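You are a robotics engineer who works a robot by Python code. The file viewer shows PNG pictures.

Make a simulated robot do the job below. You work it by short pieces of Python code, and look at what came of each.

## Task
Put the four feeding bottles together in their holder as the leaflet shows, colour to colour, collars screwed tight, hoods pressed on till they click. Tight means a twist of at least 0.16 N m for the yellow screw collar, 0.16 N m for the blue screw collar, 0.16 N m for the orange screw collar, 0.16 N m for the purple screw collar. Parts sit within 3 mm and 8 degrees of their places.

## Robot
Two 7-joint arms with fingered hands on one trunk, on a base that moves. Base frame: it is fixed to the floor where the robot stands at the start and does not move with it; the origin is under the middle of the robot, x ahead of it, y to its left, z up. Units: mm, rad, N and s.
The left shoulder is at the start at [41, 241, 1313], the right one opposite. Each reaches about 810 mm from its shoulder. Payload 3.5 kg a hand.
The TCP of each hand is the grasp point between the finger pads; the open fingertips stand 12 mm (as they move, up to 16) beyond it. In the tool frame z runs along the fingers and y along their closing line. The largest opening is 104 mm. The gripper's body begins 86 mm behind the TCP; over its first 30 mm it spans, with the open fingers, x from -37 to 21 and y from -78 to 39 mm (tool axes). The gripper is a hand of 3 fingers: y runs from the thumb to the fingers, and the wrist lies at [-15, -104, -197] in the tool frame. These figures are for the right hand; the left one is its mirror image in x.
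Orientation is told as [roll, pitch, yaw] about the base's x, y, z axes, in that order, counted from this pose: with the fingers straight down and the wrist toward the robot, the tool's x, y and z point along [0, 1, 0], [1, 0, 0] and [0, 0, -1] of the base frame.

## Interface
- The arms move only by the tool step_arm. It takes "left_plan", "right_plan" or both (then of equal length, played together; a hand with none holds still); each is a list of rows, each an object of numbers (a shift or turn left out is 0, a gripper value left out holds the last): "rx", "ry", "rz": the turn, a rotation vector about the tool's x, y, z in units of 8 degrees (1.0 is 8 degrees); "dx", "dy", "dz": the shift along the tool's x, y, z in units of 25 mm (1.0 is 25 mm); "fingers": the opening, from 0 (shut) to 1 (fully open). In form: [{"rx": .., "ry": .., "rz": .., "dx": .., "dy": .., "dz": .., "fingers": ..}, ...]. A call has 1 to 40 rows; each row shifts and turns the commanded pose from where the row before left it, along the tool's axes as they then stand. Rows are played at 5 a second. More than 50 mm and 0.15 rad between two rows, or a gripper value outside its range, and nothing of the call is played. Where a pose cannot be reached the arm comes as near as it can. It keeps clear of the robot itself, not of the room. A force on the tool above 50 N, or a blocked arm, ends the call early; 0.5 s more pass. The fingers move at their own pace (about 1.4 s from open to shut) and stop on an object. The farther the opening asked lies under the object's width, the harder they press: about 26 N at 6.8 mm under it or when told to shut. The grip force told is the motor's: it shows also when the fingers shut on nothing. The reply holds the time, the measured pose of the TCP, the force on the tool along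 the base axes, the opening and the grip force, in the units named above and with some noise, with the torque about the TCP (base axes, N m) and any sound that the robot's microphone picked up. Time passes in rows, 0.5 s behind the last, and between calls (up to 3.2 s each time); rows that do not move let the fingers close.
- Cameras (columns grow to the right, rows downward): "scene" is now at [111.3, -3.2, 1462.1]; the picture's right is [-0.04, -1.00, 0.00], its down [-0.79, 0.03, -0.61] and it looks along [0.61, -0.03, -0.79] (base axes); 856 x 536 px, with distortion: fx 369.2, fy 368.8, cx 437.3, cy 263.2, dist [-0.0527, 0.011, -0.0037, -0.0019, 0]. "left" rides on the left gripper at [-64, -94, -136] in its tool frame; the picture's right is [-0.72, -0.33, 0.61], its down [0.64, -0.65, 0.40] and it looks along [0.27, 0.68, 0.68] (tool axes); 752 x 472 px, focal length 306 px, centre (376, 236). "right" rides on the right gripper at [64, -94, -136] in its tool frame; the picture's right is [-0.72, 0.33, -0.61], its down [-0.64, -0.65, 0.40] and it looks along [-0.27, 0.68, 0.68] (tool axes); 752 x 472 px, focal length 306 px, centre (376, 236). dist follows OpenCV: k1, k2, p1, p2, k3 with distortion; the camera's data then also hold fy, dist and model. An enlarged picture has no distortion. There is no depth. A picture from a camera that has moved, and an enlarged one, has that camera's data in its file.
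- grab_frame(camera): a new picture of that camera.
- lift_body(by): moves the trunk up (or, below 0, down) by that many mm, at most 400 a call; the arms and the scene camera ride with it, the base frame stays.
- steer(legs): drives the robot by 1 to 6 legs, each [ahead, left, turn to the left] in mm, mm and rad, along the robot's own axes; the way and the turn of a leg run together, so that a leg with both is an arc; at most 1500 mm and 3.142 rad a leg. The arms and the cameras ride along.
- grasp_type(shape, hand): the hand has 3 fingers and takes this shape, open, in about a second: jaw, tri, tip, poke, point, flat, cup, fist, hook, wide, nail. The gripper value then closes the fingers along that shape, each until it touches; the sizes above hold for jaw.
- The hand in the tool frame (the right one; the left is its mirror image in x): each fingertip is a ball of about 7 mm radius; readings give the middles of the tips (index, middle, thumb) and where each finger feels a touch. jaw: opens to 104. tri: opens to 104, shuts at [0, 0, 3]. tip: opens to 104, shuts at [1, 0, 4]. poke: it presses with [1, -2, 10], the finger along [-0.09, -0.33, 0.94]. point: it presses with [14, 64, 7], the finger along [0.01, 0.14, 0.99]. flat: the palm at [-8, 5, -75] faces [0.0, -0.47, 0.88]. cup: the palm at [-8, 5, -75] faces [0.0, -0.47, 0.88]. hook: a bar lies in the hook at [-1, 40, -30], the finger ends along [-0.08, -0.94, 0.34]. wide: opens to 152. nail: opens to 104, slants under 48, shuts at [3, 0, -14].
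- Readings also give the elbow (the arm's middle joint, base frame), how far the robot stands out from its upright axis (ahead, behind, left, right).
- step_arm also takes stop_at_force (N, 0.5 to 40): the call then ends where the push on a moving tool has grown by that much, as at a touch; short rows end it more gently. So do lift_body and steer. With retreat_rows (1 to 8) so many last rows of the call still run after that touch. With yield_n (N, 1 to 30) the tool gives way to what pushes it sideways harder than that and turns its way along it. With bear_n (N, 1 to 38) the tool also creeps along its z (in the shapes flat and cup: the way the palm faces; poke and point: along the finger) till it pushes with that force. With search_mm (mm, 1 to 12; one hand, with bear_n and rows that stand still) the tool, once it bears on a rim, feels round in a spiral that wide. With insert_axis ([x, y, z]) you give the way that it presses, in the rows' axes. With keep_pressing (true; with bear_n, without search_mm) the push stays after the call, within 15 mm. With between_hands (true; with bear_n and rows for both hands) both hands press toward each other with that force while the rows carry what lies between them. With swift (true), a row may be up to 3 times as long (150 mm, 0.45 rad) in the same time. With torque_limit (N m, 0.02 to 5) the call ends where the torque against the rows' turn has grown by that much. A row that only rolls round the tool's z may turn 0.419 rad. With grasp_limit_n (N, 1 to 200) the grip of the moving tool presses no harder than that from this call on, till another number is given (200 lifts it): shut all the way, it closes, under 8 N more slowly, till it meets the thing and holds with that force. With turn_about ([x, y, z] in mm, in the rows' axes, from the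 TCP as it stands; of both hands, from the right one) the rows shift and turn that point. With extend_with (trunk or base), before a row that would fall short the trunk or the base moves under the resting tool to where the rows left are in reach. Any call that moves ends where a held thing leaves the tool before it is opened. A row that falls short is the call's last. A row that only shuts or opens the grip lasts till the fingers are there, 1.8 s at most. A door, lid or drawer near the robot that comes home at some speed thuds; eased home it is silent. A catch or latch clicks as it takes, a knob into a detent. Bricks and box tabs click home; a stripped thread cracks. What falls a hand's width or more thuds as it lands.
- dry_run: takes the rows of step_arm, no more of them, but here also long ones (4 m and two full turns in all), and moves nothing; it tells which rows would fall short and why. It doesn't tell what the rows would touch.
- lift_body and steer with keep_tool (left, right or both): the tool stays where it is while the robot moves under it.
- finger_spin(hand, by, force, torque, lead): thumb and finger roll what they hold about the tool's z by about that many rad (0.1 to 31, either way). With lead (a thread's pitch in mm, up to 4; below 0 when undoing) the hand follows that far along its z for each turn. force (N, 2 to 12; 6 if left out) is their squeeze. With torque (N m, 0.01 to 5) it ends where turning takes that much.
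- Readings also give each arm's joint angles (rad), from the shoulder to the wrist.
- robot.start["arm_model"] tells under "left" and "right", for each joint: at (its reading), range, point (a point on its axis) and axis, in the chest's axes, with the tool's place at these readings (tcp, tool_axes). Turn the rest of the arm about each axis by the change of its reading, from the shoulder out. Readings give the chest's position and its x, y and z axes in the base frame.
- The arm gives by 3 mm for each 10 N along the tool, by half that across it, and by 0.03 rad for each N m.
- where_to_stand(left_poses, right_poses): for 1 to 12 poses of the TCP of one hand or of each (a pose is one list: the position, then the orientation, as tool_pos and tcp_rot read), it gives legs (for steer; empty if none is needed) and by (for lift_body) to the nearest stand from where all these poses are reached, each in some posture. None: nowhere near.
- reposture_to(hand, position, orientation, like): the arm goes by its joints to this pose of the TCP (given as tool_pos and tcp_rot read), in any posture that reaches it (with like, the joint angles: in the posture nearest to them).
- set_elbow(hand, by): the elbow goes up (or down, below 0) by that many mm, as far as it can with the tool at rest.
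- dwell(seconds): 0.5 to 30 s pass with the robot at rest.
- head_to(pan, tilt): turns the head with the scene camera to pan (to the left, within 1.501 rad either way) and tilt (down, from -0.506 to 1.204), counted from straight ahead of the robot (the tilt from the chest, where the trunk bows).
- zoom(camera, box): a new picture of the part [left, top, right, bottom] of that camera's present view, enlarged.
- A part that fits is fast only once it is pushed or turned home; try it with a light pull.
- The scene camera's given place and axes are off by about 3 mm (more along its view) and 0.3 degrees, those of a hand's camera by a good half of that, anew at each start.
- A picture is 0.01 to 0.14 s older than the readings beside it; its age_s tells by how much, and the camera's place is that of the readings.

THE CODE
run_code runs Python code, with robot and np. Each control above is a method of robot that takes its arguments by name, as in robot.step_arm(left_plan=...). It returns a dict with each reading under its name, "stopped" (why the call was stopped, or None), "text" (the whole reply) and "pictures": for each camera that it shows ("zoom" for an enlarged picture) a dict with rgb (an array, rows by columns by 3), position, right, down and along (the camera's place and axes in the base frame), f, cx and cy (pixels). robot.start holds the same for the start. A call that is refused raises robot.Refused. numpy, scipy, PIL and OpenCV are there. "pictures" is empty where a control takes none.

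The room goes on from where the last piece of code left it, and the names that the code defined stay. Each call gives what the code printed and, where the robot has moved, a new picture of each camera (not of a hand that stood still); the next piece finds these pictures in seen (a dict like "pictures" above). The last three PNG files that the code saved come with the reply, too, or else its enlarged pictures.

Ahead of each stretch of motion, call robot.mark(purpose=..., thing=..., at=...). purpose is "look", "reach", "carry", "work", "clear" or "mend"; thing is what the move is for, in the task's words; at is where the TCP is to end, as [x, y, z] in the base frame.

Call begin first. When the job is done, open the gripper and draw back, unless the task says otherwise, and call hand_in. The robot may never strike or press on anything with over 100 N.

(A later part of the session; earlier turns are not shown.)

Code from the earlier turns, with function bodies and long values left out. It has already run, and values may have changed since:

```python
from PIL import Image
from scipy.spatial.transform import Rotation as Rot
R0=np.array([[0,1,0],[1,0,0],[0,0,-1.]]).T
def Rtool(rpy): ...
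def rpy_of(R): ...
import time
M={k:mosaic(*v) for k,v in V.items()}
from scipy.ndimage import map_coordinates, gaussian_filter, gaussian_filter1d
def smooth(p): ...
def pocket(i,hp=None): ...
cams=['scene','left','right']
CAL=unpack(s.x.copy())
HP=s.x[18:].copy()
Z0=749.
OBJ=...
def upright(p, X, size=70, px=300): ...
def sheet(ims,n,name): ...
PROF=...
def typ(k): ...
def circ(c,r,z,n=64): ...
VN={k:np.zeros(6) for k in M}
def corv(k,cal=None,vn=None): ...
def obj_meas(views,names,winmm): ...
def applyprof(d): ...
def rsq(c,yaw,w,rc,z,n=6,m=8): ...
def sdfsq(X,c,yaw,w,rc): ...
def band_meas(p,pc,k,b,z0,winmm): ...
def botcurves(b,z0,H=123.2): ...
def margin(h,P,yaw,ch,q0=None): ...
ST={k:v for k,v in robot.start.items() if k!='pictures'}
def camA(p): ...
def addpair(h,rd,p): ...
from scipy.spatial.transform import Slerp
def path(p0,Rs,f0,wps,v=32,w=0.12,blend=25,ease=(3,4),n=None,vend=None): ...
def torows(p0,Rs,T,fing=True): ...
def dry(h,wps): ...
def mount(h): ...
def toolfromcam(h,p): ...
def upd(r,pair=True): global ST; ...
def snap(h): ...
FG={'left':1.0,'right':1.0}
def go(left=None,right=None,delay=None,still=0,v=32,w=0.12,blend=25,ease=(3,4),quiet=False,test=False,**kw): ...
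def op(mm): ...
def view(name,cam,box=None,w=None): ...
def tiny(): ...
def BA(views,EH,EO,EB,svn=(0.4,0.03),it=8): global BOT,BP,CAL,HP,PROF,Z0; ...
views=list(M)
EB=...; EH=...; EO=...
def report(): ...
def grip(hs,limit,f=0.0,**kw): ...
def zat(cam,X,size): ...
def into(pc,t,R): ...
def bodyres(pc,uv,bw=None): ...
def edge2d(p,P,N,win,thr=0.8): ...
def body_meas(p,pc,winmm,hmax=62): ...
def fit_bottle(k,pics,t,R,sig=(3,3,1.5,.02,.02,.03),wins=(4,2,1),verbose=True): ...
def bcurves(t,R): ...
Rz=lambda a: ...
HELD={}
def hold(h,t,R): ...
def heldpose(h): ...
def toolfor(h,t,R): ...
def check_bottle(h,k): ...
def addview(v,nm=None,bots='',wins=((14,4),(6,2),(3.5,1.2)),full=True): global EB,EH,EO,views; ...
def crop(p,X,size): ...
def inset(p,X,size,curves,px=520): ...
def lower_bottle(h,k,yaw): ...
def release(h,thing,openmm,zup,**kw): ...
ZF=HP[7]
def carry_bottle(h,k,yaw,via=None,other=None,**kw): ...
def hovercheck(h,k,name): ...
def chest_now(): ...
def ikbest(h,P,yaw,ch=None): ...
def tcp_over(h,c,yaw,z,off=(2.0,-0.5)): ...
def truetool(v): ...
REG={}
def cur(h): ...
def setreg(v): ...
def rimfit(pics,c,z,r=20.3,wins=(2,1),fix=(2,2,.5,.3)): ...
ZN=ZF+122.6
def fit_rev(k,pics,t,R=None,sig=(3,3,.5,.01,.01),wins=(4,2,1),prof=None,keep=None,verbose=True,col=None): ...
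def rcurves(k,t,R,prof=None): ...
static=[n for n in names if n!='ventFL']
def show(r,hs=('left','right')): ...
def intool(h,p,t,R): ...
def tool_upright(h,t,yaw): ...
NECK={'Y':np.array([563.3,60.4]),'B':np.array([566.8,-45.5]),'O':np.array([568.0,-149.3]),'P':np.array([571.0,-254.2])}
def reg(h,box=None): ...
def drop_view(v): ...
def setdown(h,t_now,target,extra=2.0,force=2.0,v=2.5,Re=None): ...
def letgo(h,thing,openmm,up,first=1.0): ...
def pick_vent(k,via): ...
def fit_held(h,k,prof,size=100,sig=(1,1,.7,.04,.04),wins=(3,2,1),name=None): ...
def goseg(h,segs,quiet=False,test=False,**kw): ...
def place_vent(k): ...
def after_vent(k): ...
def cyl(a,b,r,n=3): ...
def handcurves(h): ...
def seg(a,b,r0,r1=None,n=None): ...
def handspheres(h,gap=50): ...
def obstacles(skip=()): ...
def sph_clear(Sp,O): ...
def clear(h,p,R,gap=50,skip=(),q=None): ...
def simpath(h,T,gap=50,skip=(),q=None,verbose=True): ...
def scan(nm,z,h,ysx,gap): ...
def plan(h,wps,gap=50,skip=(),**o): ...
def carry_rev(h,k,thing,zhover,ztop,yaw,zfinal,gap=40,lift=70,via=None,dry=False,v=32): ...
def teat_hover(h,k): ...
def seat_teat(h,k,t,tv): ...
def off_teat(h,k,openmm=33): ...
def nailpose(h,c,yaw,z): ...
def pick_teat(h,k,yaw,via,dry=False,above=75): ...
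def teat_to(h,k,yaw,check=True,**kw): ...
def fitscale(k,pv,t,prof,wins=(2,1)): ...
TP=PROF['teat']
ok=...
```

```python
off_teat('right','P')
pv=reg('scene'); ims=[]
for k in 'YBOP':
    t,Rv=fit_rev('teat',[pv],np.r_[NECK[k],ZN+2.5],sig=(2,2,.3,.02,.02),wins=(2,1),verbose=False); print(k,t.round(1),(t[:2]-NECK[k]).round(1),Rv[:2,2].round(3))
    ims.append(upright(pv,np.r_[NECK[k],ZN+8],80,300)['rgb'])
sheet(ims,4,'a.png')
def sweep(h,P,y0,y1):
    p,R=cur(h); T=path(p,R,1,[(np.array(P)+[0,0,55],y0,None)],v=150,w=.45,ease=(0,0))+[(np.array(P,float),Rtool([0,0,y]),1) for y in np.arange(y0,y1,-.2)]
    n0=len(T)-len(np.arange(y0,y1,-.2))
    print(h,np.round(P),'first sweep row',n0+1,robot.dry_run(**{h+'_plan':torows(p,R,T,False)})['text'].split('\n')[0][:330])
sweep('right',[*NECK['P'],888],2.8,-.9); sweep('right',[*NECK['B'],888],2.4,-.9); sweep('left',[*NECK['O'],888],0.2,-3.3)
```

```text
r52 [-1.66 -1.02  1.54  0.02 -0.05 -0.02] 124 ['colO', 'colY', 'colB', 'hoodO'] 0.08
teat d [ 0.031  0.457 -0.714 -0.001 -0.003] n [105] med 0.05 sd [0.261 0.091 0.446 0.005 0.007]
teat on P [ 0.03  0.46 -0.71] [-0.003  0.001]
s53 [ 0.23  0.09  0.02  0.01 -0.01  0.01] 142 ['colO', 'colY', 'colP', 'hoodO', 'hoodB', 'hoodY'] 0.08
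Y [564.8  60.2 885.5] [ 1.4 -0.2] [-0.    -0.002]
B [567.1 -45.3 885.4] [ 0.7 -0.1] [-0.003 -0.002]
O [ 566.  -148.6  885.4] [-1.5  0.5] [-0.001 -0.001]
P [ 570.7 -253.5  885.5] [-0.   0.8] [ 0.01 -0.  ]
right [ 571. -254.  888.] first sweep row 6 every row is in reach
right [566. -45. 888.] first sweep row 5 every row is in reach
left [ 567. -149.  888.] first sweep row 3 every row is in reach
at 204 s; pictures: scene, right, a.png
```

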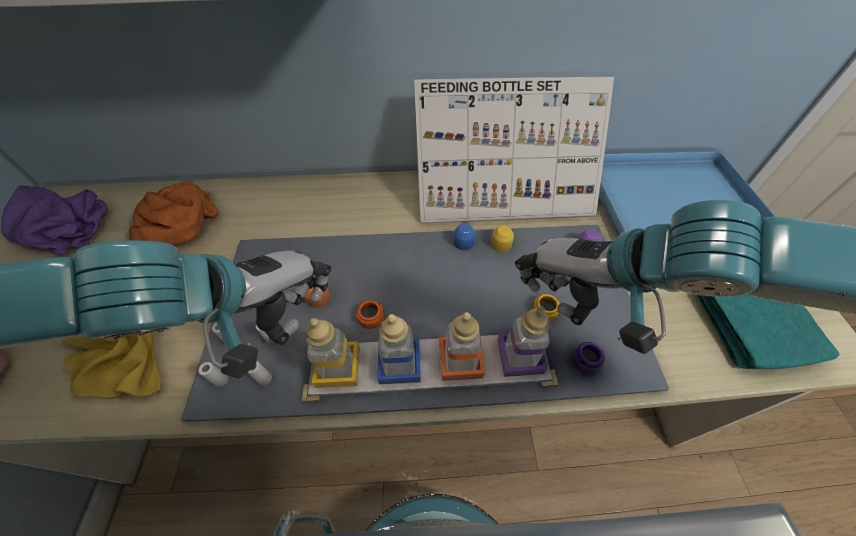

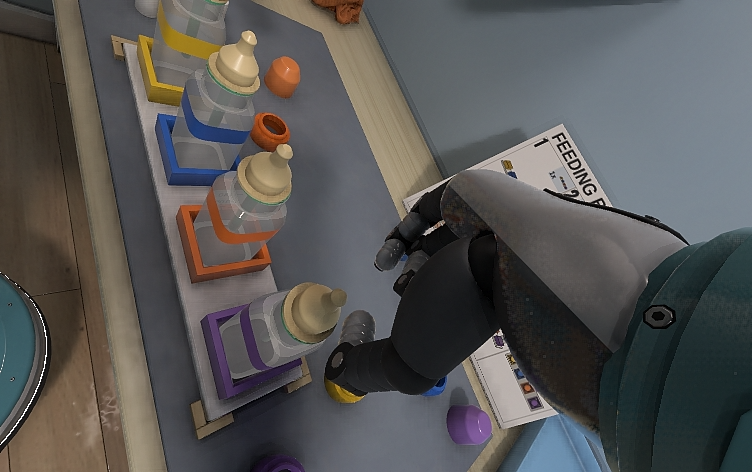

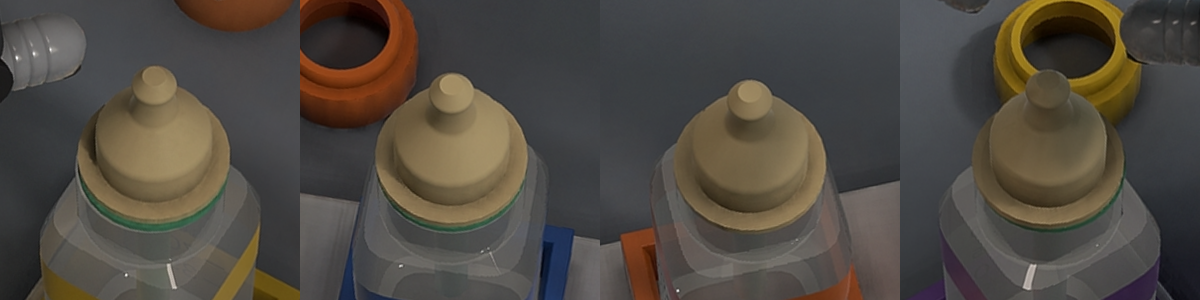

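```python
t0=time.time(); PK0=np.array([pocket(i) for i in range(4)]); zf0=HP[7]
use=[v for v in views if v in ('s0','l0','r0','s1','l1','r1','l2','r2','s2','l3','r3','r4','r5','l6','l7','l8','r9','s10','l21','l24','l28','l29','l32','l33','l36','l38','l40','l44','r45','r46','r47','r48','r50','r51','r52','s53')]
CAL0={c:CAL[c].copy() for c in cams}
BA(use,EH,{k:v for k,v in EO.items() if k[0] in use},EB,svn=(0.6,0.04),it=4)
views=use
print({c:CAL[c].round(2).tolist() for c in cams}); print({c:np.mean([VN[v] for v in use if M[v]['cam']==c],0).round(2).tolist() for c in cams})
PK1=np.array([pocket(i) for i in range(4)]); print((PK1-PK0).round(2),HP[7]-zf0,time.time()-t0)
for i,k in enumerate('YBOP'): NECK[k]=NECK[k]+PK1[i]-PK0[i]
ZF=HP[7]; ZT=HP[6]; ZN=ZF+122.5; TP=PROF['teat']; REG.clear()
for k in PROF: print(k,PROF[k].round(1).tolist())
print({k:OBJ[k].round(1).tolist() for k in static},Z0,ZN); tiny()
```

```text
Traceback (most recent call last):
  File "code80", line 5, in <module>
    BA(use,EH,{k:v for k,v in EO.items() if k[0] in use},EB,svn=(0.6,0.04),it=4)
    ~~^^^^^^^^^^^^^^^^^^^^^^^^^^^^^^^^^^^^^^^^^^^^^^^^^^^^^^^^^^^^^^^^^^^^^^^^^^
  File "code24", line 22, in BA
    j=i2+3*'POBY'.index(k); B.append((lambda x,v=v,E=E,j=j:sdfsq(hitz(pcv(x,v),E[:,:2],x[26]+x[i2+12:i3][E[:,2].astype(int)]),x[j:j+2],x[j+2],x[i2+12],x[i2+13]),vix(v)+[26,j,j+1,j+2]+list(range(i2+12,i3))))
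                                                                                                                                                                 ~~~^^^
  File "code24", line 15, in vix
    def vix(v): ci=cams.index(M[v]['cam']); vi=views.index(v); return list(range(6*ci,6*ci+6))+list(range(i3+6*vi,i3+6*vi+6))
                                               ~~~~~~~~~~~^^^
ValueError: 's3' is not in list
at 204 s; pictures: none, as the robot has not moved
```

```python
BA(use,EH,{k:v for k,v in EO.items() if k[0] in use},{k:v for k,v in EB.items() if k[0] in use},svn=(0.6,0.04),it=4)
views=use
print({c:CAL[c].round(2).tolist() for c in cams}); print({c:np.mean([VN[v] for v in use if M[v]['cam']==c],0).round(2).tolist() for c in cams})
PK1=np.array([pocket(i) for i in range(4)]); print((PK1-PK0).round(2),HP[7]-zf0,time.time()-t0)
for i,k in enumerate('YBOP'): NECK[k]=NECK[k]+PK1[i]-PK0[i]
ZF=HP[7]; ZT=HP[6]; ZN=ZF+122.5; TP=PROF['teat']; REG.clear()
for k in PROF: print(k,PROF[k].round(1).tolist())
print({k:OBJ[k].round(1).tolist() for k in static},Z0,ZN); tiny()
```

```text
med 0.092 step 0.031 HP [565.063, 59.951, 0.021, 104.97, 34.74, 27.052, 783.832, 760.246] Z0 748.36 sd [0.47, 0.72, 0.88, 0.03, 0.03, 0.03, 0.66, 0.49, 0.73, 0.03, 0.02, 0.03, 0.66, 0.49, 0.73, 0.03, 0.02, 0.03, 0.27, 0.25, 0.0, 0.03, 0.02, 0.03, 1.02, 1.02, 1.03]
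{'scene': [0.63, -1.84, -2.05, -0.11, 0.35, -0.26], 'left': [3.27, -0.22, 0.2, -0.09, 0.04, -0.11], 'right': [0.15, -1.06, -3.4, 0.07, 0.23, 0.09]}
{'scene': [0.01, -0.03, -0.01, -0.0, 0.0, -0.0], 'left': [0.04, -0.0, 0.0, -0.0, 0.0, -0.0], 'right': [0.0, -0.02, -0.02, 0.0, 0.0, 0.0]}
[[ 0.76 -0.32]
 [ 0.75 -0.31]
 [ 0.74 -0.29]
 [ 0.73 -0.27]] -0.29524469778675666 26.28099489212036
teat [[20.2, 0.0], [20.2, 2.8], [15.1, 2.8], [15.1, 14.0], [7.1, 24.3], [5.0, 29.2], [5.7, 35.9], [3.0, 39.7]]
col [[25.2, 0.0], [25.2, 19.4], [20.7, 19.5], [20.7, 24.2], [19.5, 25.7]]
hood [[23.9, 0.0], [22.6, 31.0], [14.5, 44.5]]
vent [[20.2, 79.5], [20.2, 82.0], [10.5, 82.0], [10.5, 90.0], [9.3, 91.5]]
{'colO': [667.6, 11.9], 'colY': [668.2, -322.8], 'colP': [564.7, -376.9], 'colB': [793.5, -370.2], 'hoodO': [716.1, 119.8], 'hoodB': [849.0, -180.3], 'hoodY': [840.0, -262.3], 'hoodP': [824.4, -449.4]} 748.3626037633275 882.7460933770623
at 204 s; pictures: t.png
```

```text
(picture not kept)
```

```python
CP=PROF['col']; HPF=PROF['hood']
CN={'O':'orange','B':'blue','P':'purple','Y':'yellow'}
def jawpose(h,c,yaw,z):
    R=Rtool([0,0,yaw]); o=np.array([1.6 if h=='left' else -1.6,-0.6,3.5]); return np.r_[c,z]-R@o,R   # z: height of the tips' middles
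def pick_jaw(h,k,thing,yaw,via,hc,openmm,force,dry=False,above=90,hover=30):
    pg,Rg=jawpose(h,OBJ[k],yaw,Z0+hc); prof=PROF[typ(k)]
    W=via+[(pg+[0,0,above],Rg,op(openmm)),(pg+[0,0,hover],None,None)]
    plan(h,W+[(pg,None,None)],openmm+2,(k,),v=36,blend=20,ease=(2,5))
    if dry: return
    robot.mark(purpose='reach',thing=thing,at=pg.round().tolist())
    r=go(**{h:W},v=36,blend=20,ease=(2,5))
    if r['stopped']: return False
    pv=reg(h); t,_=fit_rev(k,[pv],np.r_[OBJ[k],Z0],sig=(1,1,.2,.01,.01),wins=(2,1)); print('hover',(cur(h)[0]-pg).round(1))
    pg,Rg=jawpose(h,t[:2],yaw,Z0+hc)
    r=go(**{h:[(pg+[0,0,hover*.6],Rg,None),(pg,None,None)]},v=5,blend=2,ease=(0,1),stop_at_force=2,quiet=True)
    pp,Rt=cur(h); HELD[h]=(Rt.T@(t-pp),Rt.T); print('before grip',HELD[h][0].round(1))
    if r['stopped']: return False
    r=grip([h],force); static.remove(k); fit_held(h,k,prof,size=90,sig=(2,2,.7,.03,.03),wins=(4,2,1),name='a.png'); return True
robot.mark(purpose='reach',thing='purple screw collar',at=[*OBJ['colP'].round(),764])
p,R=cur('right'); print(p)
r=robot.grasp_type(shape='jaw',hand='right'); upd(r); FG['right']=1.0
ok=pick_jaw('right','colP','purple screw collar',0.6,[([566,-345,938],None,op(75))],11.8,60,10,above=110); print(ok)
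```

```text
[ 576.08940133 -260.66915409  936.55898525]
right ik err 0.1 elbow [ 333. -606. 1132.] q [ 0.97  1.24 -1.67  1.95  0.48 -0.39  0.72] {'wrist': (155, 'P'), 'cuff': (119, 'P'), 'cam': (135, 'P'), 'palm': (61, 'P'), 'thumb': (35, 'P'), 'fing': (14, 'P'), 'fore': (157, 'P')}
11 every row is in reach
t 207.1 stopped: None 
  right tool_pos: [562.7, -372.9, 792.8]; tcp_rot: [0.006, -0.001, 0.6]; contact_force: [-0.2, 0.7, -0.5]; wrist_torque: [0.01, 0.0, 0.01]; finger_gap: 58.7; grip_force: 0.1; fingertips: [[6.1, 37.0, 3.8], [-10.9, 36.6, 4.1], [0.0, -37.6, 3.2]]; joint angles: [1.03, 1.295, -1.667, 2.042, 0.579, -0.443, 0.658]; elbow: [325.6, -613.6, 1146.8]
r54 [-0.53  0.11 -0.24  0.09  0.07 -0.01] 53 ['colY', 'colP', 'hoodB'] 0.06
colP d [ 0.028 -0.085 -0.006 -0.    -0.   ] n [51] med 0.04 sd [0.185 0.144 0.19  0.009 0.009]
hover [-0.2  1.5 29.6]
before grip [-2.5 -1.  14.7]
t 209.9 stopped: None 
  right tool_pos: [563.8, -374.1, 763.2]; tcp_rot: [-0.003, -0.003, 0.601]; contact_force: [-0.2, -0.6, 0.7]; mean force: [0.05, -0.09, 0.14]; wrist_torque: [-0.01, -0.01, 0.0]; finger_gap: 44.9; grip_force: 10.1; fingertips: [[5.4, 27.7, 4.2], [-10.6, 29.4, 4.4], [0.1, -30.6, 2.4]]; touch: [[4.8, 23.3, 4.3], [-10.0, 23.4, 4.2], [-1.5, -24.8, 2.2]]; joint angles: [0.941, 1.239, -1.641, 1.957, 0.466, -0.4, 0.724]; elbow: [331.3, -607.8, 1126.5]
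colP d [ 1.042e+00  8.360e-01  1.830e-01 -1.000e-03 -3.000e-03] n [19] med 0.06 sd [0.67  0.324 0.617 0.022 0.025]
in tool [-2.41  0.33 14.56] tilt [-0.003  0.002]
True
at 210 s; pictures: scene, right, a.png
```

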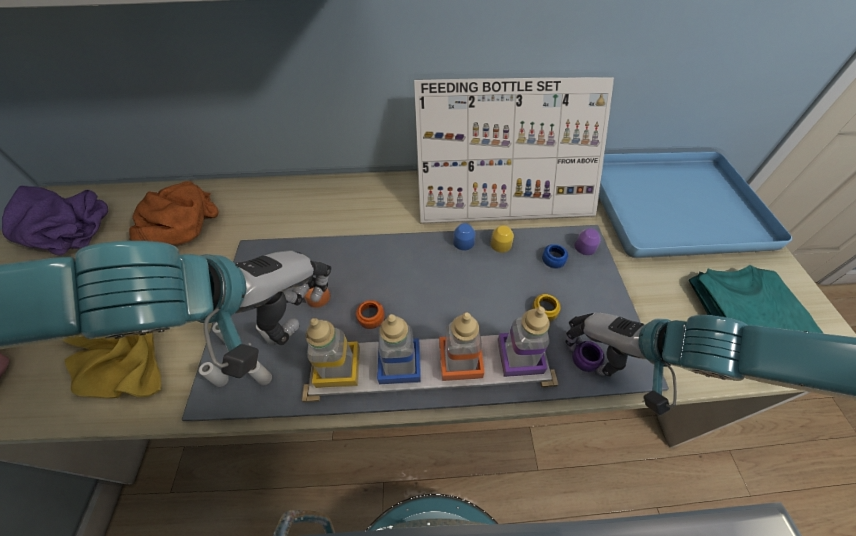

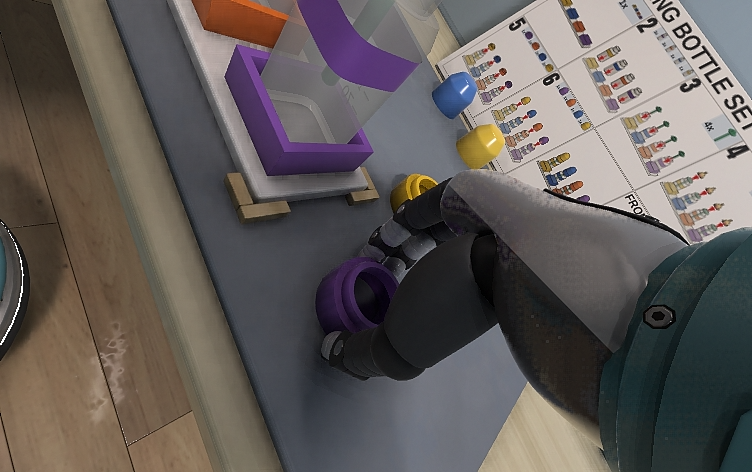

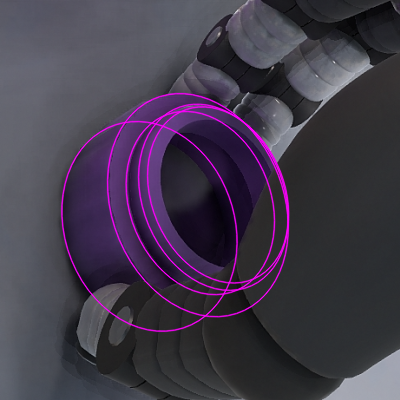

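```python
def coledge(p,P,N,col,win):
    im=smooth(p); H,W=im.shape[:2]; s=np.arange(-win-4,win+4.01,0.5)
    Q=P[:,None,:]+N[:,None,:]*s[None,:,None]
    pr=np.stack([map_coordinates(im[...,c],[Q[...,1],Q[...,0]],order=1,mode='constant') for c in range(3)],-1)
    cd=col-col.mean(); sc0=np.linalg.norm(cd)/(col.mean()+3); cd/=np.linalg.norm(cd)
    ch=pr-pr.mean(2,keepdims=True); al=ch@cd; pe=np.linalg.norm(ch-al[...,None]*cd,axis=2)
    sc=(al-pe*0.7)/(pr.mean(2)+3)/sc0
    step=sc[:,:-12]-sc[:,12:]; step=np.pad(step,((0,0),(6,6)))
    step=np.where(np.abs(s)[None]<=win,step*(np.roll(sc,6,1)>0.38),0)
    gs=-np.gradient(sc,axis=1)
    k0=(step+2*gs*(step>0.22)).argmax(1); i=np.arange(len(P)); ok=step[i,k0]>0.3
    g=np.linalg.norm(np.gradient(pr,0.5,axis=1),axis=2)
    w=np.where(np.abs(np.arange(len(s))[None]-k0[:,None])<=4,g,0)**4
    so=(w*s).sum(1)/(w.sum(1)+1e-9)
    ok&=(pr.max(2).min(1)>3)&(np.abs(so)<win)
    return (P+N*so[:,None]),ok
fit_held('right','colP',CP,size=90,sig=(1,1,.5,.02,.02),wins=(2,1))
def collar_hover(h,k):
    fit_held(h,'col'+k,CP,size=90,sig=(.7,.7,.4,.02,.02),wins=(2,1)); pv=reg(h); t,Rv=heldpose(h)
    tb,Rb=fit_bottle(k,[pv],np.r_[NECK[k],ZF],Rz(HP[2]),sig=(.7,.7,.2,.003,.003,.02),wins=(2,1),verbose=False); nb=tb+Rb@[0,0,122.5]
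    print('neck now',nb.round(1),'stored',NECK[k].round(1),'collar-neck',(t-np.r_[NECK[k],ZN]).round(2),'tilt',Rv[:2,2].round(3))
    Image.fromarray(inset(pv,t,110,rcurves('col',t,Rv)+[circ(NECK[k],20.3,z) for z in (ZN,ZN-18)],450)).save('a.png'); return t,Rv,nb
p,R=cur('right')
r=carry_rev('right','P','purple screw collar',ZN+12,ZN+56,2.5,ZN-8,gap=50,lift=150,via=[([566,-335,ZN+56+15],None,None)],dry=True)
```

```text
colP d [ 0.018  0.007  0.086 -0.001 -0.007] n [50] med 0.05 sd [0.391 0.218 0.386 0.016 0.016]
in tool [-2.42  0.35 14.48] tilt [-0.01   0.003]
right ik err 0.3 elbow [ 477. -511. 1150.] q [ 1.42  0.72 -1.54  1.65  2.   -1.46 -1.64] {'wrist': (206, 'O'), 'cuff': (164, 'O'), 'cam': (181, 'O'), 'palm': (83, 'O'), 'thumb': (99, 'O'), 'fing': (44, 'colY'), 'fore': (206, 'O')}
26 every row is in reach
part clears 7 P
at 210 s; pictures: scene, 1082_zoom.png
```

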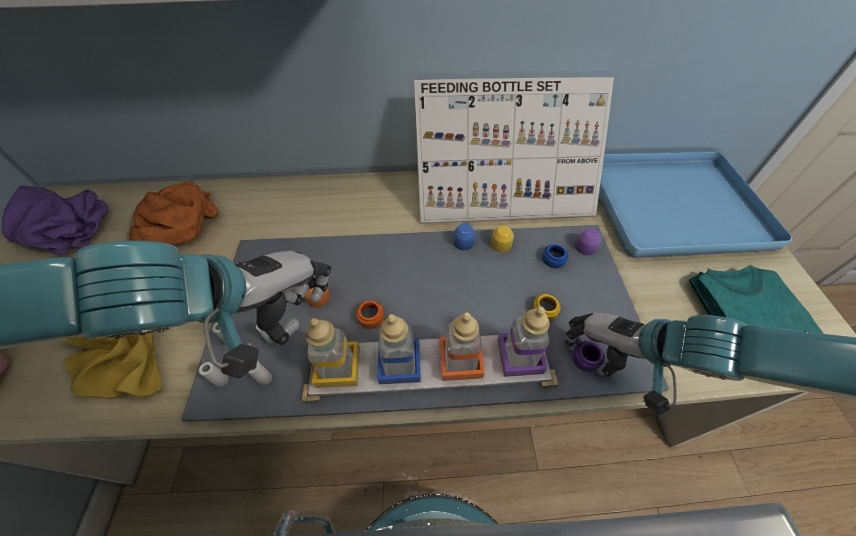

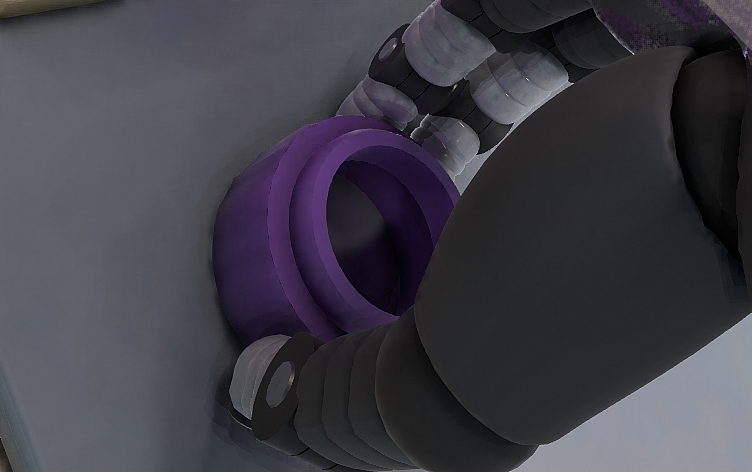

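```python
def carry_turn(h,k,thing,zhover,ztop,yaw,zfinal,mid,gap=50,dry=False,v=32):
    """mid: list of tool positions on the way; the turn is spread evenly"""
    p,R=cur(h); pe,Re=tool_upright(h,[*NECK[k],zhover],yaw); pt=pe+[0,0,ztop-zhover]
    P=[p+[0,0,18]]+[np.array(m,float) for m in mid]+[pt]
    L=np.r_[0,np.cumsum(np.linalg.norm(np.diff(P,axis=0),axis=1))]; sl=Slerp([0,1],Rot.from_matrix([R,Re]))
    W=[(q,sl(l/L[-1]).as_matrix(),None) for q,l in zip(P,L)]+[(pe,None,None)]
    T=plan(h,W,gap,(k,),v=v,w=0.135,blend=15,ease=(3,5))
    O=obstacles(); low=min((sph_clear(np.array([np.r_[q+Rq@(HELD[h][0]+HELD[h][1]@[a,b,2]),2] for a,b in [(24,0),(-24,0),(0,24),(0,-24),(17,17),(-17,17),(17,-17),(-17,-17)]]),O) for q,Rq,f in T[2:-5]),key=lambda x:x[0]); print('part clears',round(low[0]),low[1])
    if dry or low[0]<6: return None
    robot.mark(purpose='carry',thing=thing,at=(pe+[0,0,zfinal-zhover]).round().tolist())
    return go(**{h:W},v=v,w=0.135,blend=15,ease=(3,5))
r=carry_turn('right','P','purple screw collar',ZN+12,ZN+57,2.5,ZN-5,[p+[0,0,140],[566,-335,ZN+72]])
if r: t,Rv,nb=collar_hover('right','P')
```

```text
right ik err 0.2 elbow [ 485. -509. 1180.] q [ 1.57  0.71 -1.76  1.65  2.12 -1.35 -1.7 ] {'wrist': (206, 'O'), 'cuff': (164, 'O'), 'cam': (181, 'O'), 'palm': (83, 'O'), 'thumb': (99, 'O'), 'fing': (44, 'colY'), 'fore': (206, 'O')}
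20 every row is in reach
part clears 15 P
t 214.3 stopped: None 
  right tool_pos: [570.3, -257.3, 907.8]; tcp_rot: [0.005, 0.003, 2.501]; contact_force: [0.6, 0.6, -0.9]; wrist_torque: [0.01, 0.0, 0.01]; finger_gap: 43.0; grip_force: 9.8; fingertips: [[5.4, 27.7, 4.2], [-11.0, 28.3, 3.0], [-0.1, -30.6, 2.5]]; touch: [[3.4, 23.2, 3.8], [-10.1, 22.6, 3.5], [-0.8, -24.7, 3.8]]; joint angles: [1.581, 0.717, -1.775, 1.648, 2.126, -1.347, -1.712]; elbow: [486.4, -507.7, 1181.4]
colP d [ 0.467  0.289 -0.064 -0.008  0.001] n [58] med 0.1 sd [0.227 0.305 0.324 0.015 0.014]
in tool [-2.93  0.15 14.54] tilt [0.001 0.01 ]
r55 [ 0.55  0.07  0.57 -0.    0.03 -0.01] 37 [] 0.13
neck now [ 572.1 -254.5  882.8] stored [ 571.4 -254.6] collar-neck [ 1.26 -1.14 10.85] tilt [0.001 0.01 ]
at 214 s; pictures: scene, right, a.png
```

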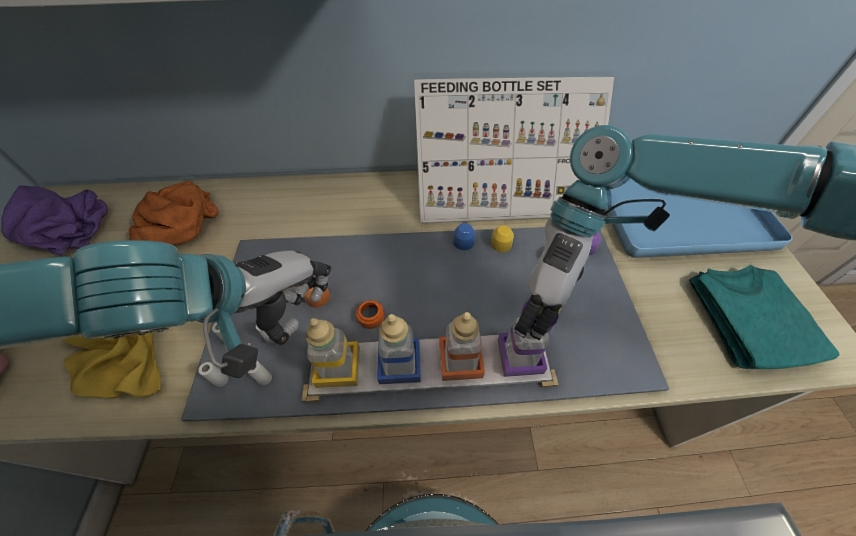

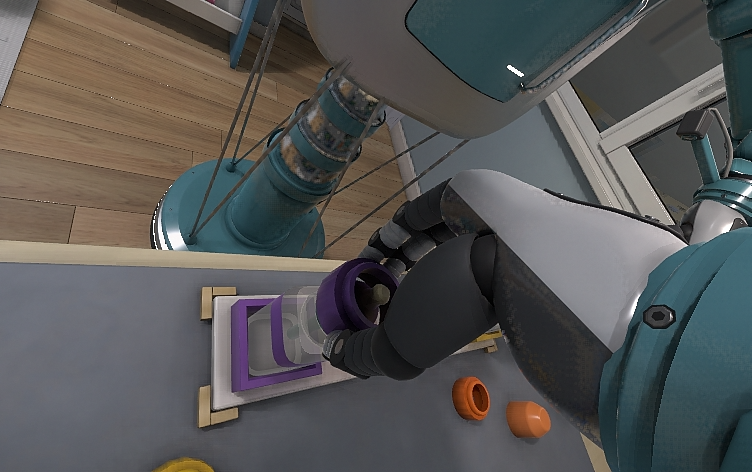

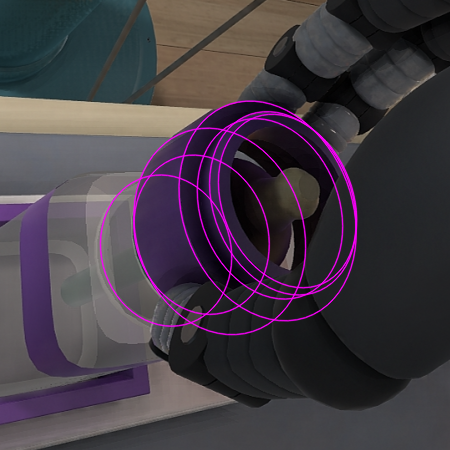

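```python
def lower_collar(h,k,t,c):
    p,R=cur(h); d=np.r_[c-t[:2],0]
    r=go(**{h:[(p+d+[0,0,ZN+7-t[2]],None,None),(p+d+[0,0,ZN-13-t[2]],None,None)]},v=2.5,blend=1,ease=(0,0),stop_at_force=2.5)
    fit_held(h,'col'+k,CP,size=90,sig=(.7,.7,.4,.02,.02),wins=(2,1),name='a.png'); pv=reg(h); t,Rv=heldpose(h); print('collar-neck',(t-np.r_[c,ZN]).round(2),'tilt',Rv[:2,2].round(3)); return r,t
cP=np.array([571.8,-254.3])
r,t=lower_collar('right','P',t,cP)
```

```text
t 216.8 stopped: stopped in row 10 (right hand): the force on the tool changed by as much as was asked; the commanded pose now lies on the row's line, as far along as the tool got 
  right tool_pos: [569.3, -256.7, 891.3]; tcp_rot: [0.005, 0.003, 2.501]; contact_force: [0.1, -0.3, 1.4]; wrist_torque: [0.02, 0.03, -0.02]; finger_gap: 43.0; grip_force: 9.8; fingertips: [[5.4, 27.7, 4.2], [-11.0, 28.3, 3.0], [-0.1, -30.6, 2.5]]; touch: [[4.5, 22.9, 4.6], [-10.4, 22.9, 4.4], [-0.6, -25.5, 2.8]]; joint angles: [1.543, 0.705, -1.777, 1.628, 2.101, -1.326, -1.726]; elbow: [485.9, -505.6, 1175.5]
colP d [ 0.062  0.045 -0.04  -0.002 -0.   ] n [48] med 0.05 sd [0.238 0.311 0.341 0.016 0.014]
in tool [-3.    0.12 14.58] tilt [0.001 0.011]
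r56 [ 0.05  1.62  0.14 -0.06  0.01 -0.02] 33 [] 0.12
collar-neck [ 1.96  0.82 -7.72] tilt [0.   0.01]
at 217 s; pictures: scene, right, a.png
```

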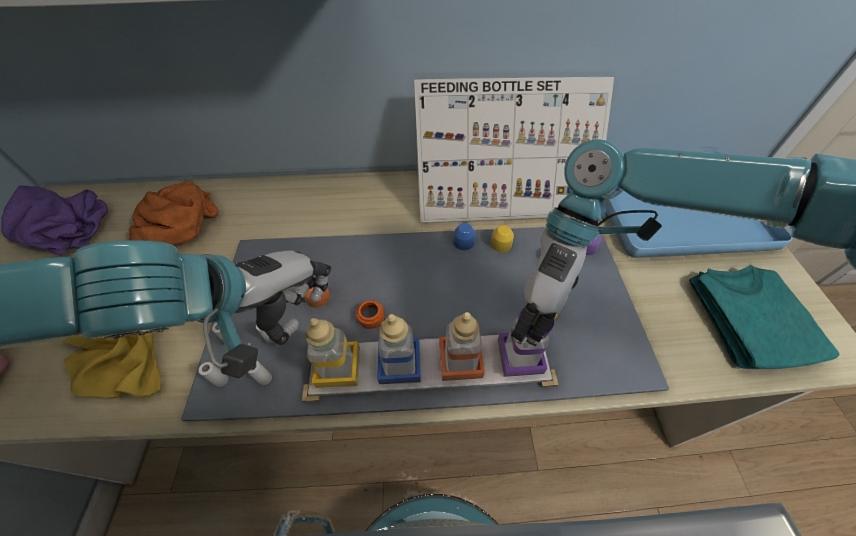

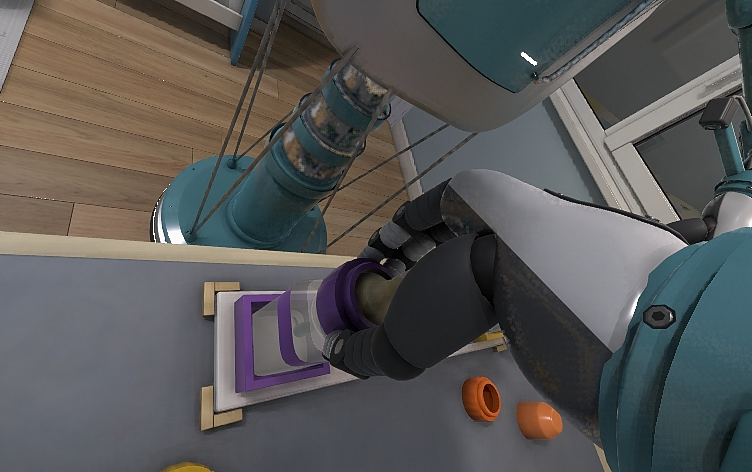

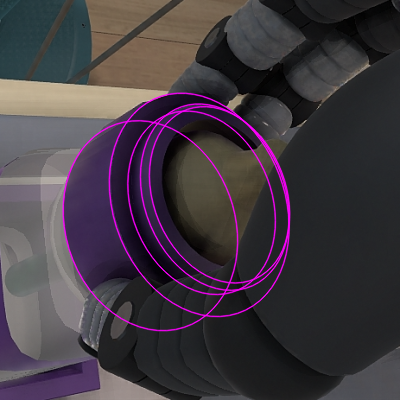

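```python
U=np.radians(8)
def axis_pt(h): return [float(HELD[h][0][0]),float(HELD[h][0][1]),0.0]
def brief(r,h):
    g=lambda k:r.get(h+'_'+k)
    ex=[l for l in r['text'].split('\n') if not any(l.startswith(k) for k in ('clock','left_','right_','trunk travel','robot x','stands out','chest','head pan','stopped')) and 'joints allow' not in l]
    print('t',r['clock'],'pos',g('tool_pos'),'rot',g('tcp_rot'),'F',g('contact_force'),'T',g('wrist_torque'),'gap',g('finger_gap'),'grip',g('grip_force'),'|',r['stopped'],ex or '')
def turn(h,ang,step=0.22,tl=0.1,bear=3,glim=None,ease=True):
    n=int(np.ceil(abs(ang)/step))+(1 if ease else 0); w=np.ones(n)
    if ease and n>3: w[0]=w[-1]=.5
    rows=[{'rz':float(a/U)} for a in w/w.sum()*ang]; kw={}
    if tl: kw['torque_limit']=tl
    if bear: kw['bear_n']=bear
    if glim: kw['grasp_limit_n']=glim
    r=robot.step_arm(**{h+'_plan':rows},turn_about=axis_pt(h),**kw); upd(r); REG.pop(h,None); brief(r,h); return r
robot.mark(purpose='work',thing='purple screw collar',at=[*cP.round(),886])
r=turn('right',2.9,glim=6)
fit_held('right','colP',CP,size=90,sig=(1.5,1.5,1,.03,.03),wins=(3,2,1),name='a.png'); print(ST['right_touch'],ST['right_elbow'])
```

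```text
t 220.2 pos [573.7, -250.7, 888.9] rot [-0.001, -0.009, -0.399] F [1.2, -1.3, 4.1] T [0.01, 0.01, 0.04] gap 43.5 grip 6.2 | None 
colP d [-0.36  -0.059  0.119 -0.012  0.002] n [38] med 0.07 sd [0.484 0.51  0.677 0.023 0.017]
in tool [-3.2  -0.18 14.46] tilt [-0.004  0.014]
[[3.3, 23.0, 4.0], [-9.9, 23.2, 4.2], [-0.5, -26.0, 2.3]] [453.9, -503.1, 1079.0]
at 220 s; pictures: scene, right, a.png
```

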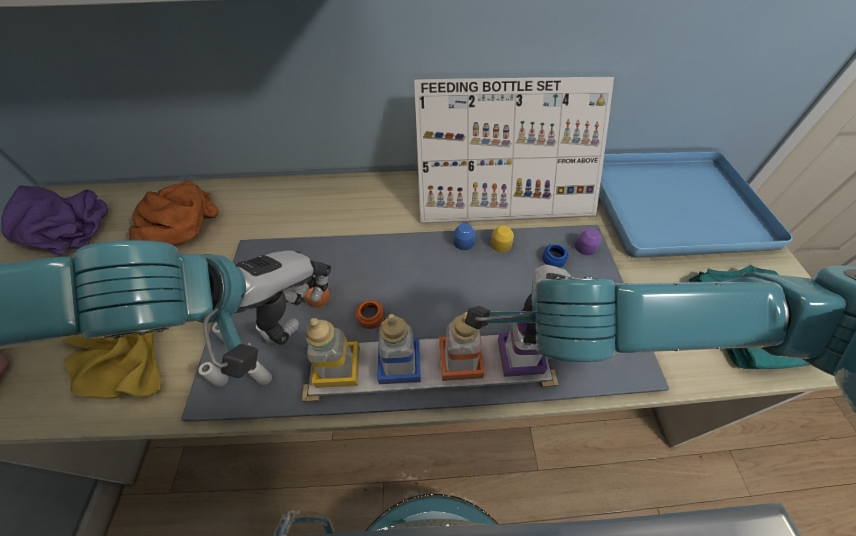

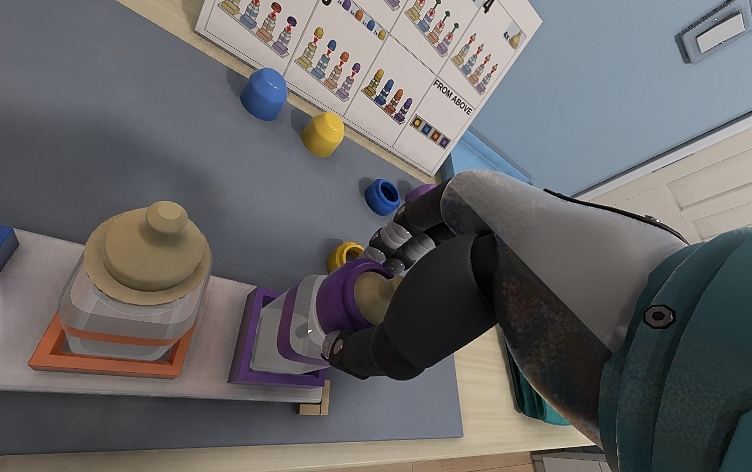

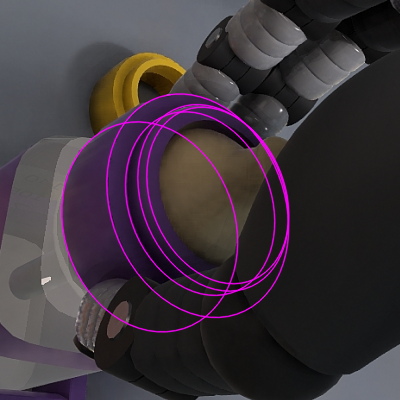

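```python
def rewind(h,ang,glim=6,openmm=59,dz=0.0):
    n=int(np.ceil(abs(ang)/0.36))+1; w=np.ones(n); w[0]=w[-1]=.5
    rows=[{'fingers':op(openmm)}]+[{'rz':float(-a/U)} for a in w/w.sum()*ang]
    if dz: rows[1]['dz']=dz/25
    rows+=[{'rz':0.},{'fingers':0.}]
    r=robot.step_arm(**{h+'_plan':rows},turn_about=axis_pt(h),grasp_limit_n=glim); upd(r); REG.pop(h,None); FG[h]=0.; brief(r,h); print('  touch',r.get(h+'_touch')); return r
r=rewind('right',2.9)
fit_held('right','colP',CP,size=90,sig=(1.5,1.5,1.5,.03,.03),wins=(3,2,1),name='a.png')
r=turn('right',2.9)
```

```text
t 225.0 pos [569.6, -255.5, 887.3] rot [0.007, 0.006, 2.499] F [1.5, -0.7, 0.4] T [0.01, 0.01, 0.01] gap 44.5 grip 5.9 | None 
  touch [[5.3, 23.8, 4.1], [-8.0, 24.8, 4.4], [1.0, -24.6, 2.4]]
colP d [-1.339  0.015  0.813  0.007 -0.008] n [53] med 0.09 sd [0.45  0.656 0.86  0.021 0.019]
in tool [-2.4   0.89 13.64] tilt [-0.013 -0.005]
t 228.4 pos [571.6, -250.4, 884.4] rot [0.003, -0.016, -0.402] F [0.9, -1.7, 2.5] T [0.01, -0.02, 0.04] gap 43.9 grip 5.8 | None
at 228 s; pictures: scene, right, a.png
```

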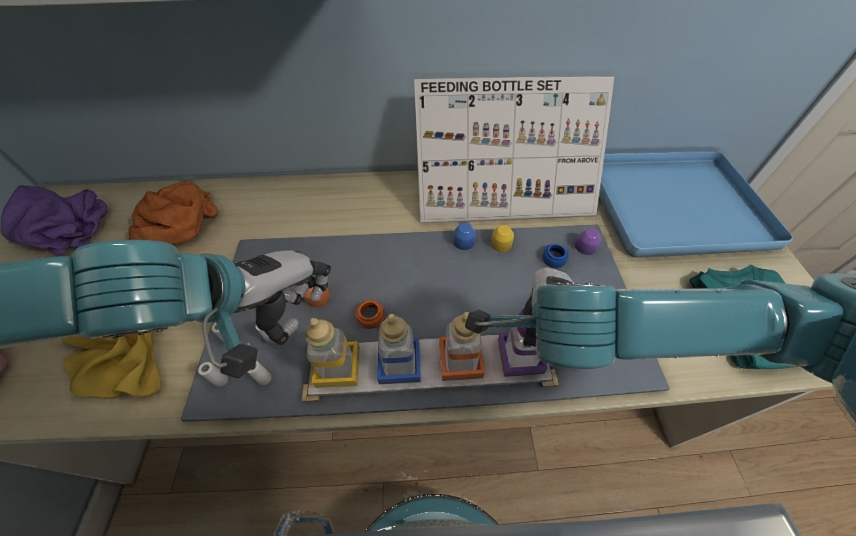

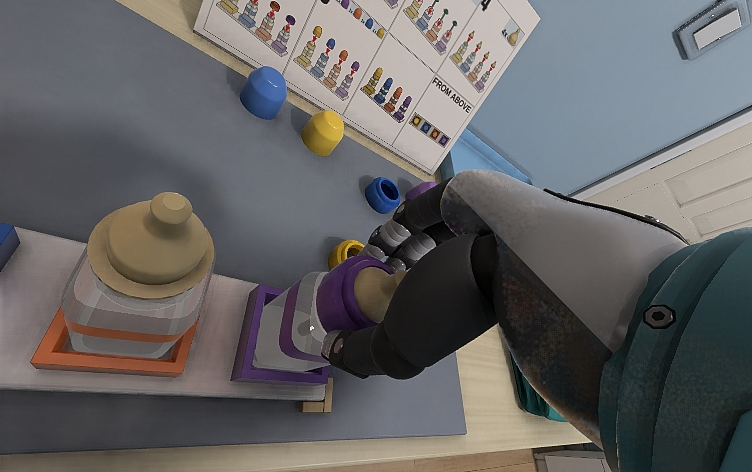

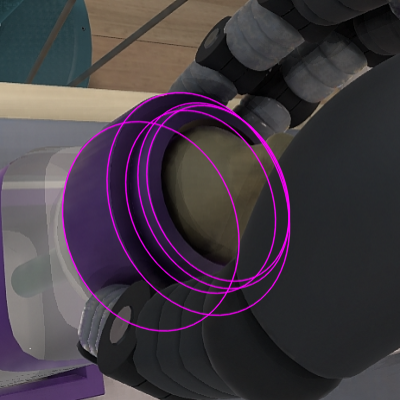

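```python
def collar_state(h,k,name='a.png',sig=(1.5,1.5,1.5,.02,.02)):
    fit_held(h,'col'+k,CP,size=90,sig=sig,wins=(3,2,1),name=name); pv=reg(h); t,Rv=heldpose(h)
    tb,Rb=fit_bottle(k,[pv],np.r_[NECK[k],ZF],Rz(HP[2]),sig=(1,1,.2,.01,.01,.03),wins=(2,1),verbose=False); nb=tb+Rb@[0,0,122.5]
    print('neck',nb.round(1),'bottle',Rot.from_matrix(Rb).as_euler('xyz').round(3),'collar',t.round(1),'depth',round(t[2]-ZN,1),'tilt',Rv[:2,2].round(3)); return t,nb
t,nb=collar_state('right','P')
```

```text
colP d [ 0.127  0.554  0.388 -0.007  0.   ] n [36] med 0.13 sd [0.511 0.488 0.724 0.017 0.015]
in tool [-1.84  0.79 13.25] tilt [-0.006  0.024]
r57 [ 0.13 -0.46 -0.38  0.05 -0.06 -0.05] 61 ['colY', 'colB', 'hoodB', 'hoodY', 'hoodP'] 0.09
neck [ 570.6 -253.2  882.7] bottle [-0.007 -0.009 -0.001] collar [ 571.  -252.4  872.4] depth -10.4 tilt [-0.006  0.024]
at 228 s; pictures: a.png
```

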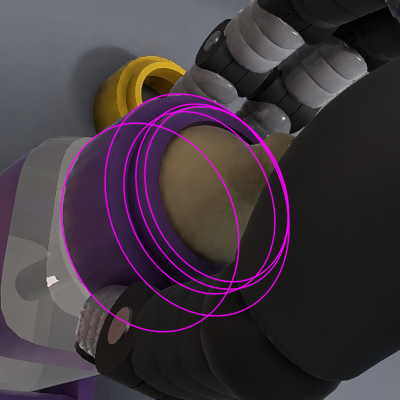

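```python
def rewind(h,c,yaw_to,zbot,glim=6,openmm=59):
    """open, level and centre the hand on the collar (bottom at zbot), roll back to yaw_to, shut"""
    p,R=cur(h); y0=rpy_of(R)[2]; off=np.array([-2.3 if h=='right' else 2.3,-0.3,14.3]); HELD[h]=(off,R0.T)
    if h=='left' and y0>1.5: y0-=2*np.pi
    R1=Rtool([0,0,y0]); p1=np.r_[c,zbot]-R1@off; ang=yaw_to-y0
    a=Rot.from_matrix(R.T@R1).as_rotvec()/U; q=np.array([off[0],off[1],0]); d=R.T@((p1+R1@q)-(p+R@q))/25
    n=int(np.ceil(abs(ang)/0.36))+1; w=np.ones(n); w[0]=w[-1]=.5
    rows=[{'fingers':op(openmm)},dict(dx=float(d[0]),dy=float(d[1]),dz=float(d[2]),rx=float(a[0]),ry=float(a[1]),rz=float(a[2]))]+[{'rz':float(-x/U)} for x in w/w.sum()*ang]+[{'rz':0.},{'fingers':0.}]
    r=robot.step_arm(**{h+'_plan':rows},turn_about=axis_pt(h),grasp_limit_n=glim); upd(r); REG.pop(h,None); FG[h]=0.; brief(r,h); print('  touch',r.get(h+'_touch')); return r
r=rewind('right',np.array([571.3,-254.0]),2.3,t[2])
r=turn('right',2.6,step=0.13,tl=0.1)
t,nb=collar_state('right','P')
```

```text
t 233.1 pos [569.1, -256.7, 885.0] rot [0.008, -0.004, 2.299] F [-0.4, -0.5, -1.0] T [0.02, -0.01, 0.0] gap 45.0 grip 5.8 | None 
  touch [[4.1, 24.2, 4.6], [-11.5, 24.2, 4.3], [-0.4, -25.0, 2.2]]
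t 237.7 pos [571.3, -252.0, 882.0] rot [-0.007, 0.008, -0.3] F [2.3, -1.1, 2.5] T [-0.02, -0.08, 0.04] gap 43.8 grip 6.0 | None 
colP d [ 0.57  -0.768  1.812 -0.004 -0.009] n [35] med 0.14 sd [0.598 0.509 0.812 0.018 0.015]
in tool [-2.88  0.46 12.49] tilt [0.002 0.009]
r58 [-0.46 -0.72  0.61  0.03 -0.09  0.06] 58 ['colB', 'hoodB', 'hoodY'] 0.09
neck [ 570.6 -254.7  882.8] bottle [ 0.002 -0.007 -0.009] collar [ 570.8 -255.   870.5] depth -12.3 tilt [0.002 0.008]
at 238 s; pictures: scene, right, a.png
```

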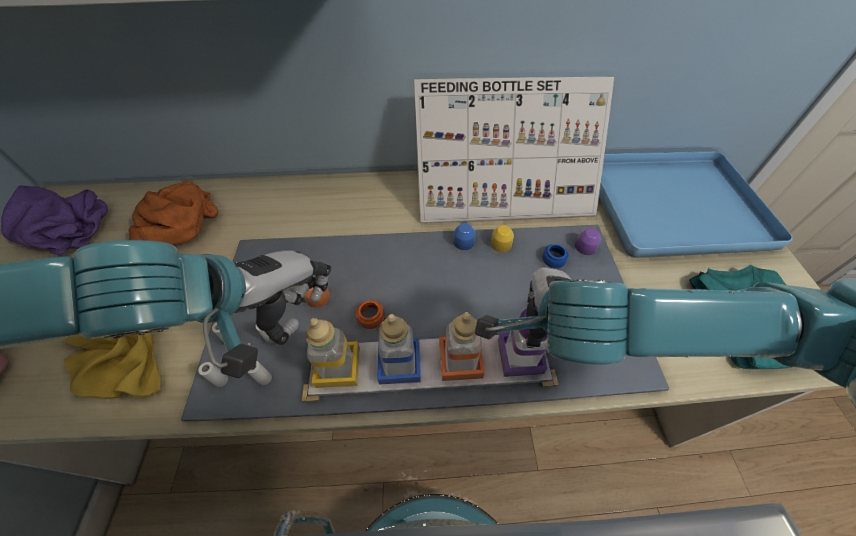

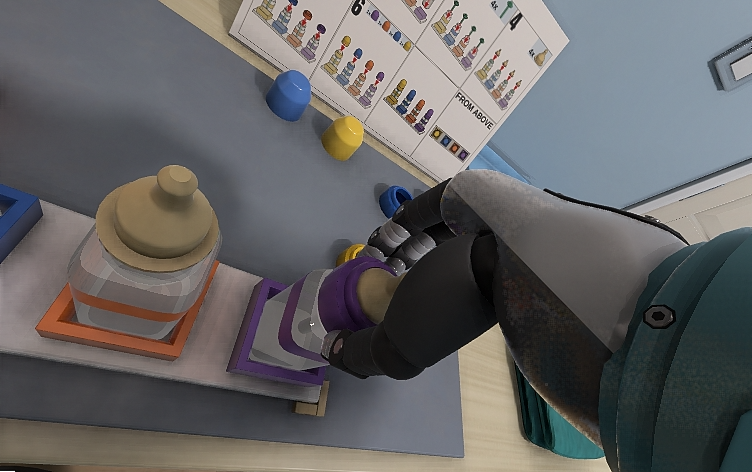

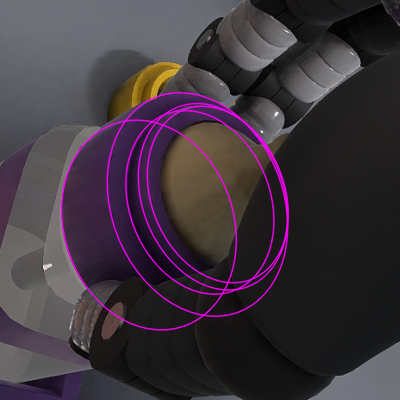

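```python
r=rewind('right',np.array([571.0,-254.5]),2.3,t[2])
r=turn('right',2.6,step=0.13,tl=0.1)
t,nb=collar_state('right','P')
```

```text
t 242.4 pos [569.0, -255.6, 884.5] rot [0.005, 0.002, 2.303] F [-0.4, -0.3, -0.4] T [0.02, -0.03, 0.01] gap 44.3 grip 6.1 | None 
  touch [[4.5, 23.8, 3.9], [-10.7, 24.6, 3.2], [0.6, -24.3, 3.3]]
t 244.6 pos [568.5, -253.4, 882.0] rot [0.001, 0.005, 1.474] F [-0.6, 0.0, 0.7] T [-0.02, 0.0, 0.0] gap 43.7 grip 5.8 | stopped in row 9 (right hand): the torque grew by the amount asked; the commanded pose is now the measured one 
colP d [0.838 0.214 1.641 0.011 0.003] n [55] med 0.07 sd [0.334 0.593 0.735 0.015 0.017]
in tool [-3.110e+00 -1.000e-02  1.266e+01] tilt [ 0.003 -0.006]
r59 [ 0.43  0.13  0.02  0.03 -0.04  0.01] 144 ['colY', 'hoodO'] 0.1
neck [ 571.3 -255.7  882.8] bottle [ 0.008 -0.006 -0.009] collar [ 571.8 -254.9  869.5] depth -13.3 tilt [ 0.004 -0.006]
at 245 s; pictures: scene, right, a.png
```

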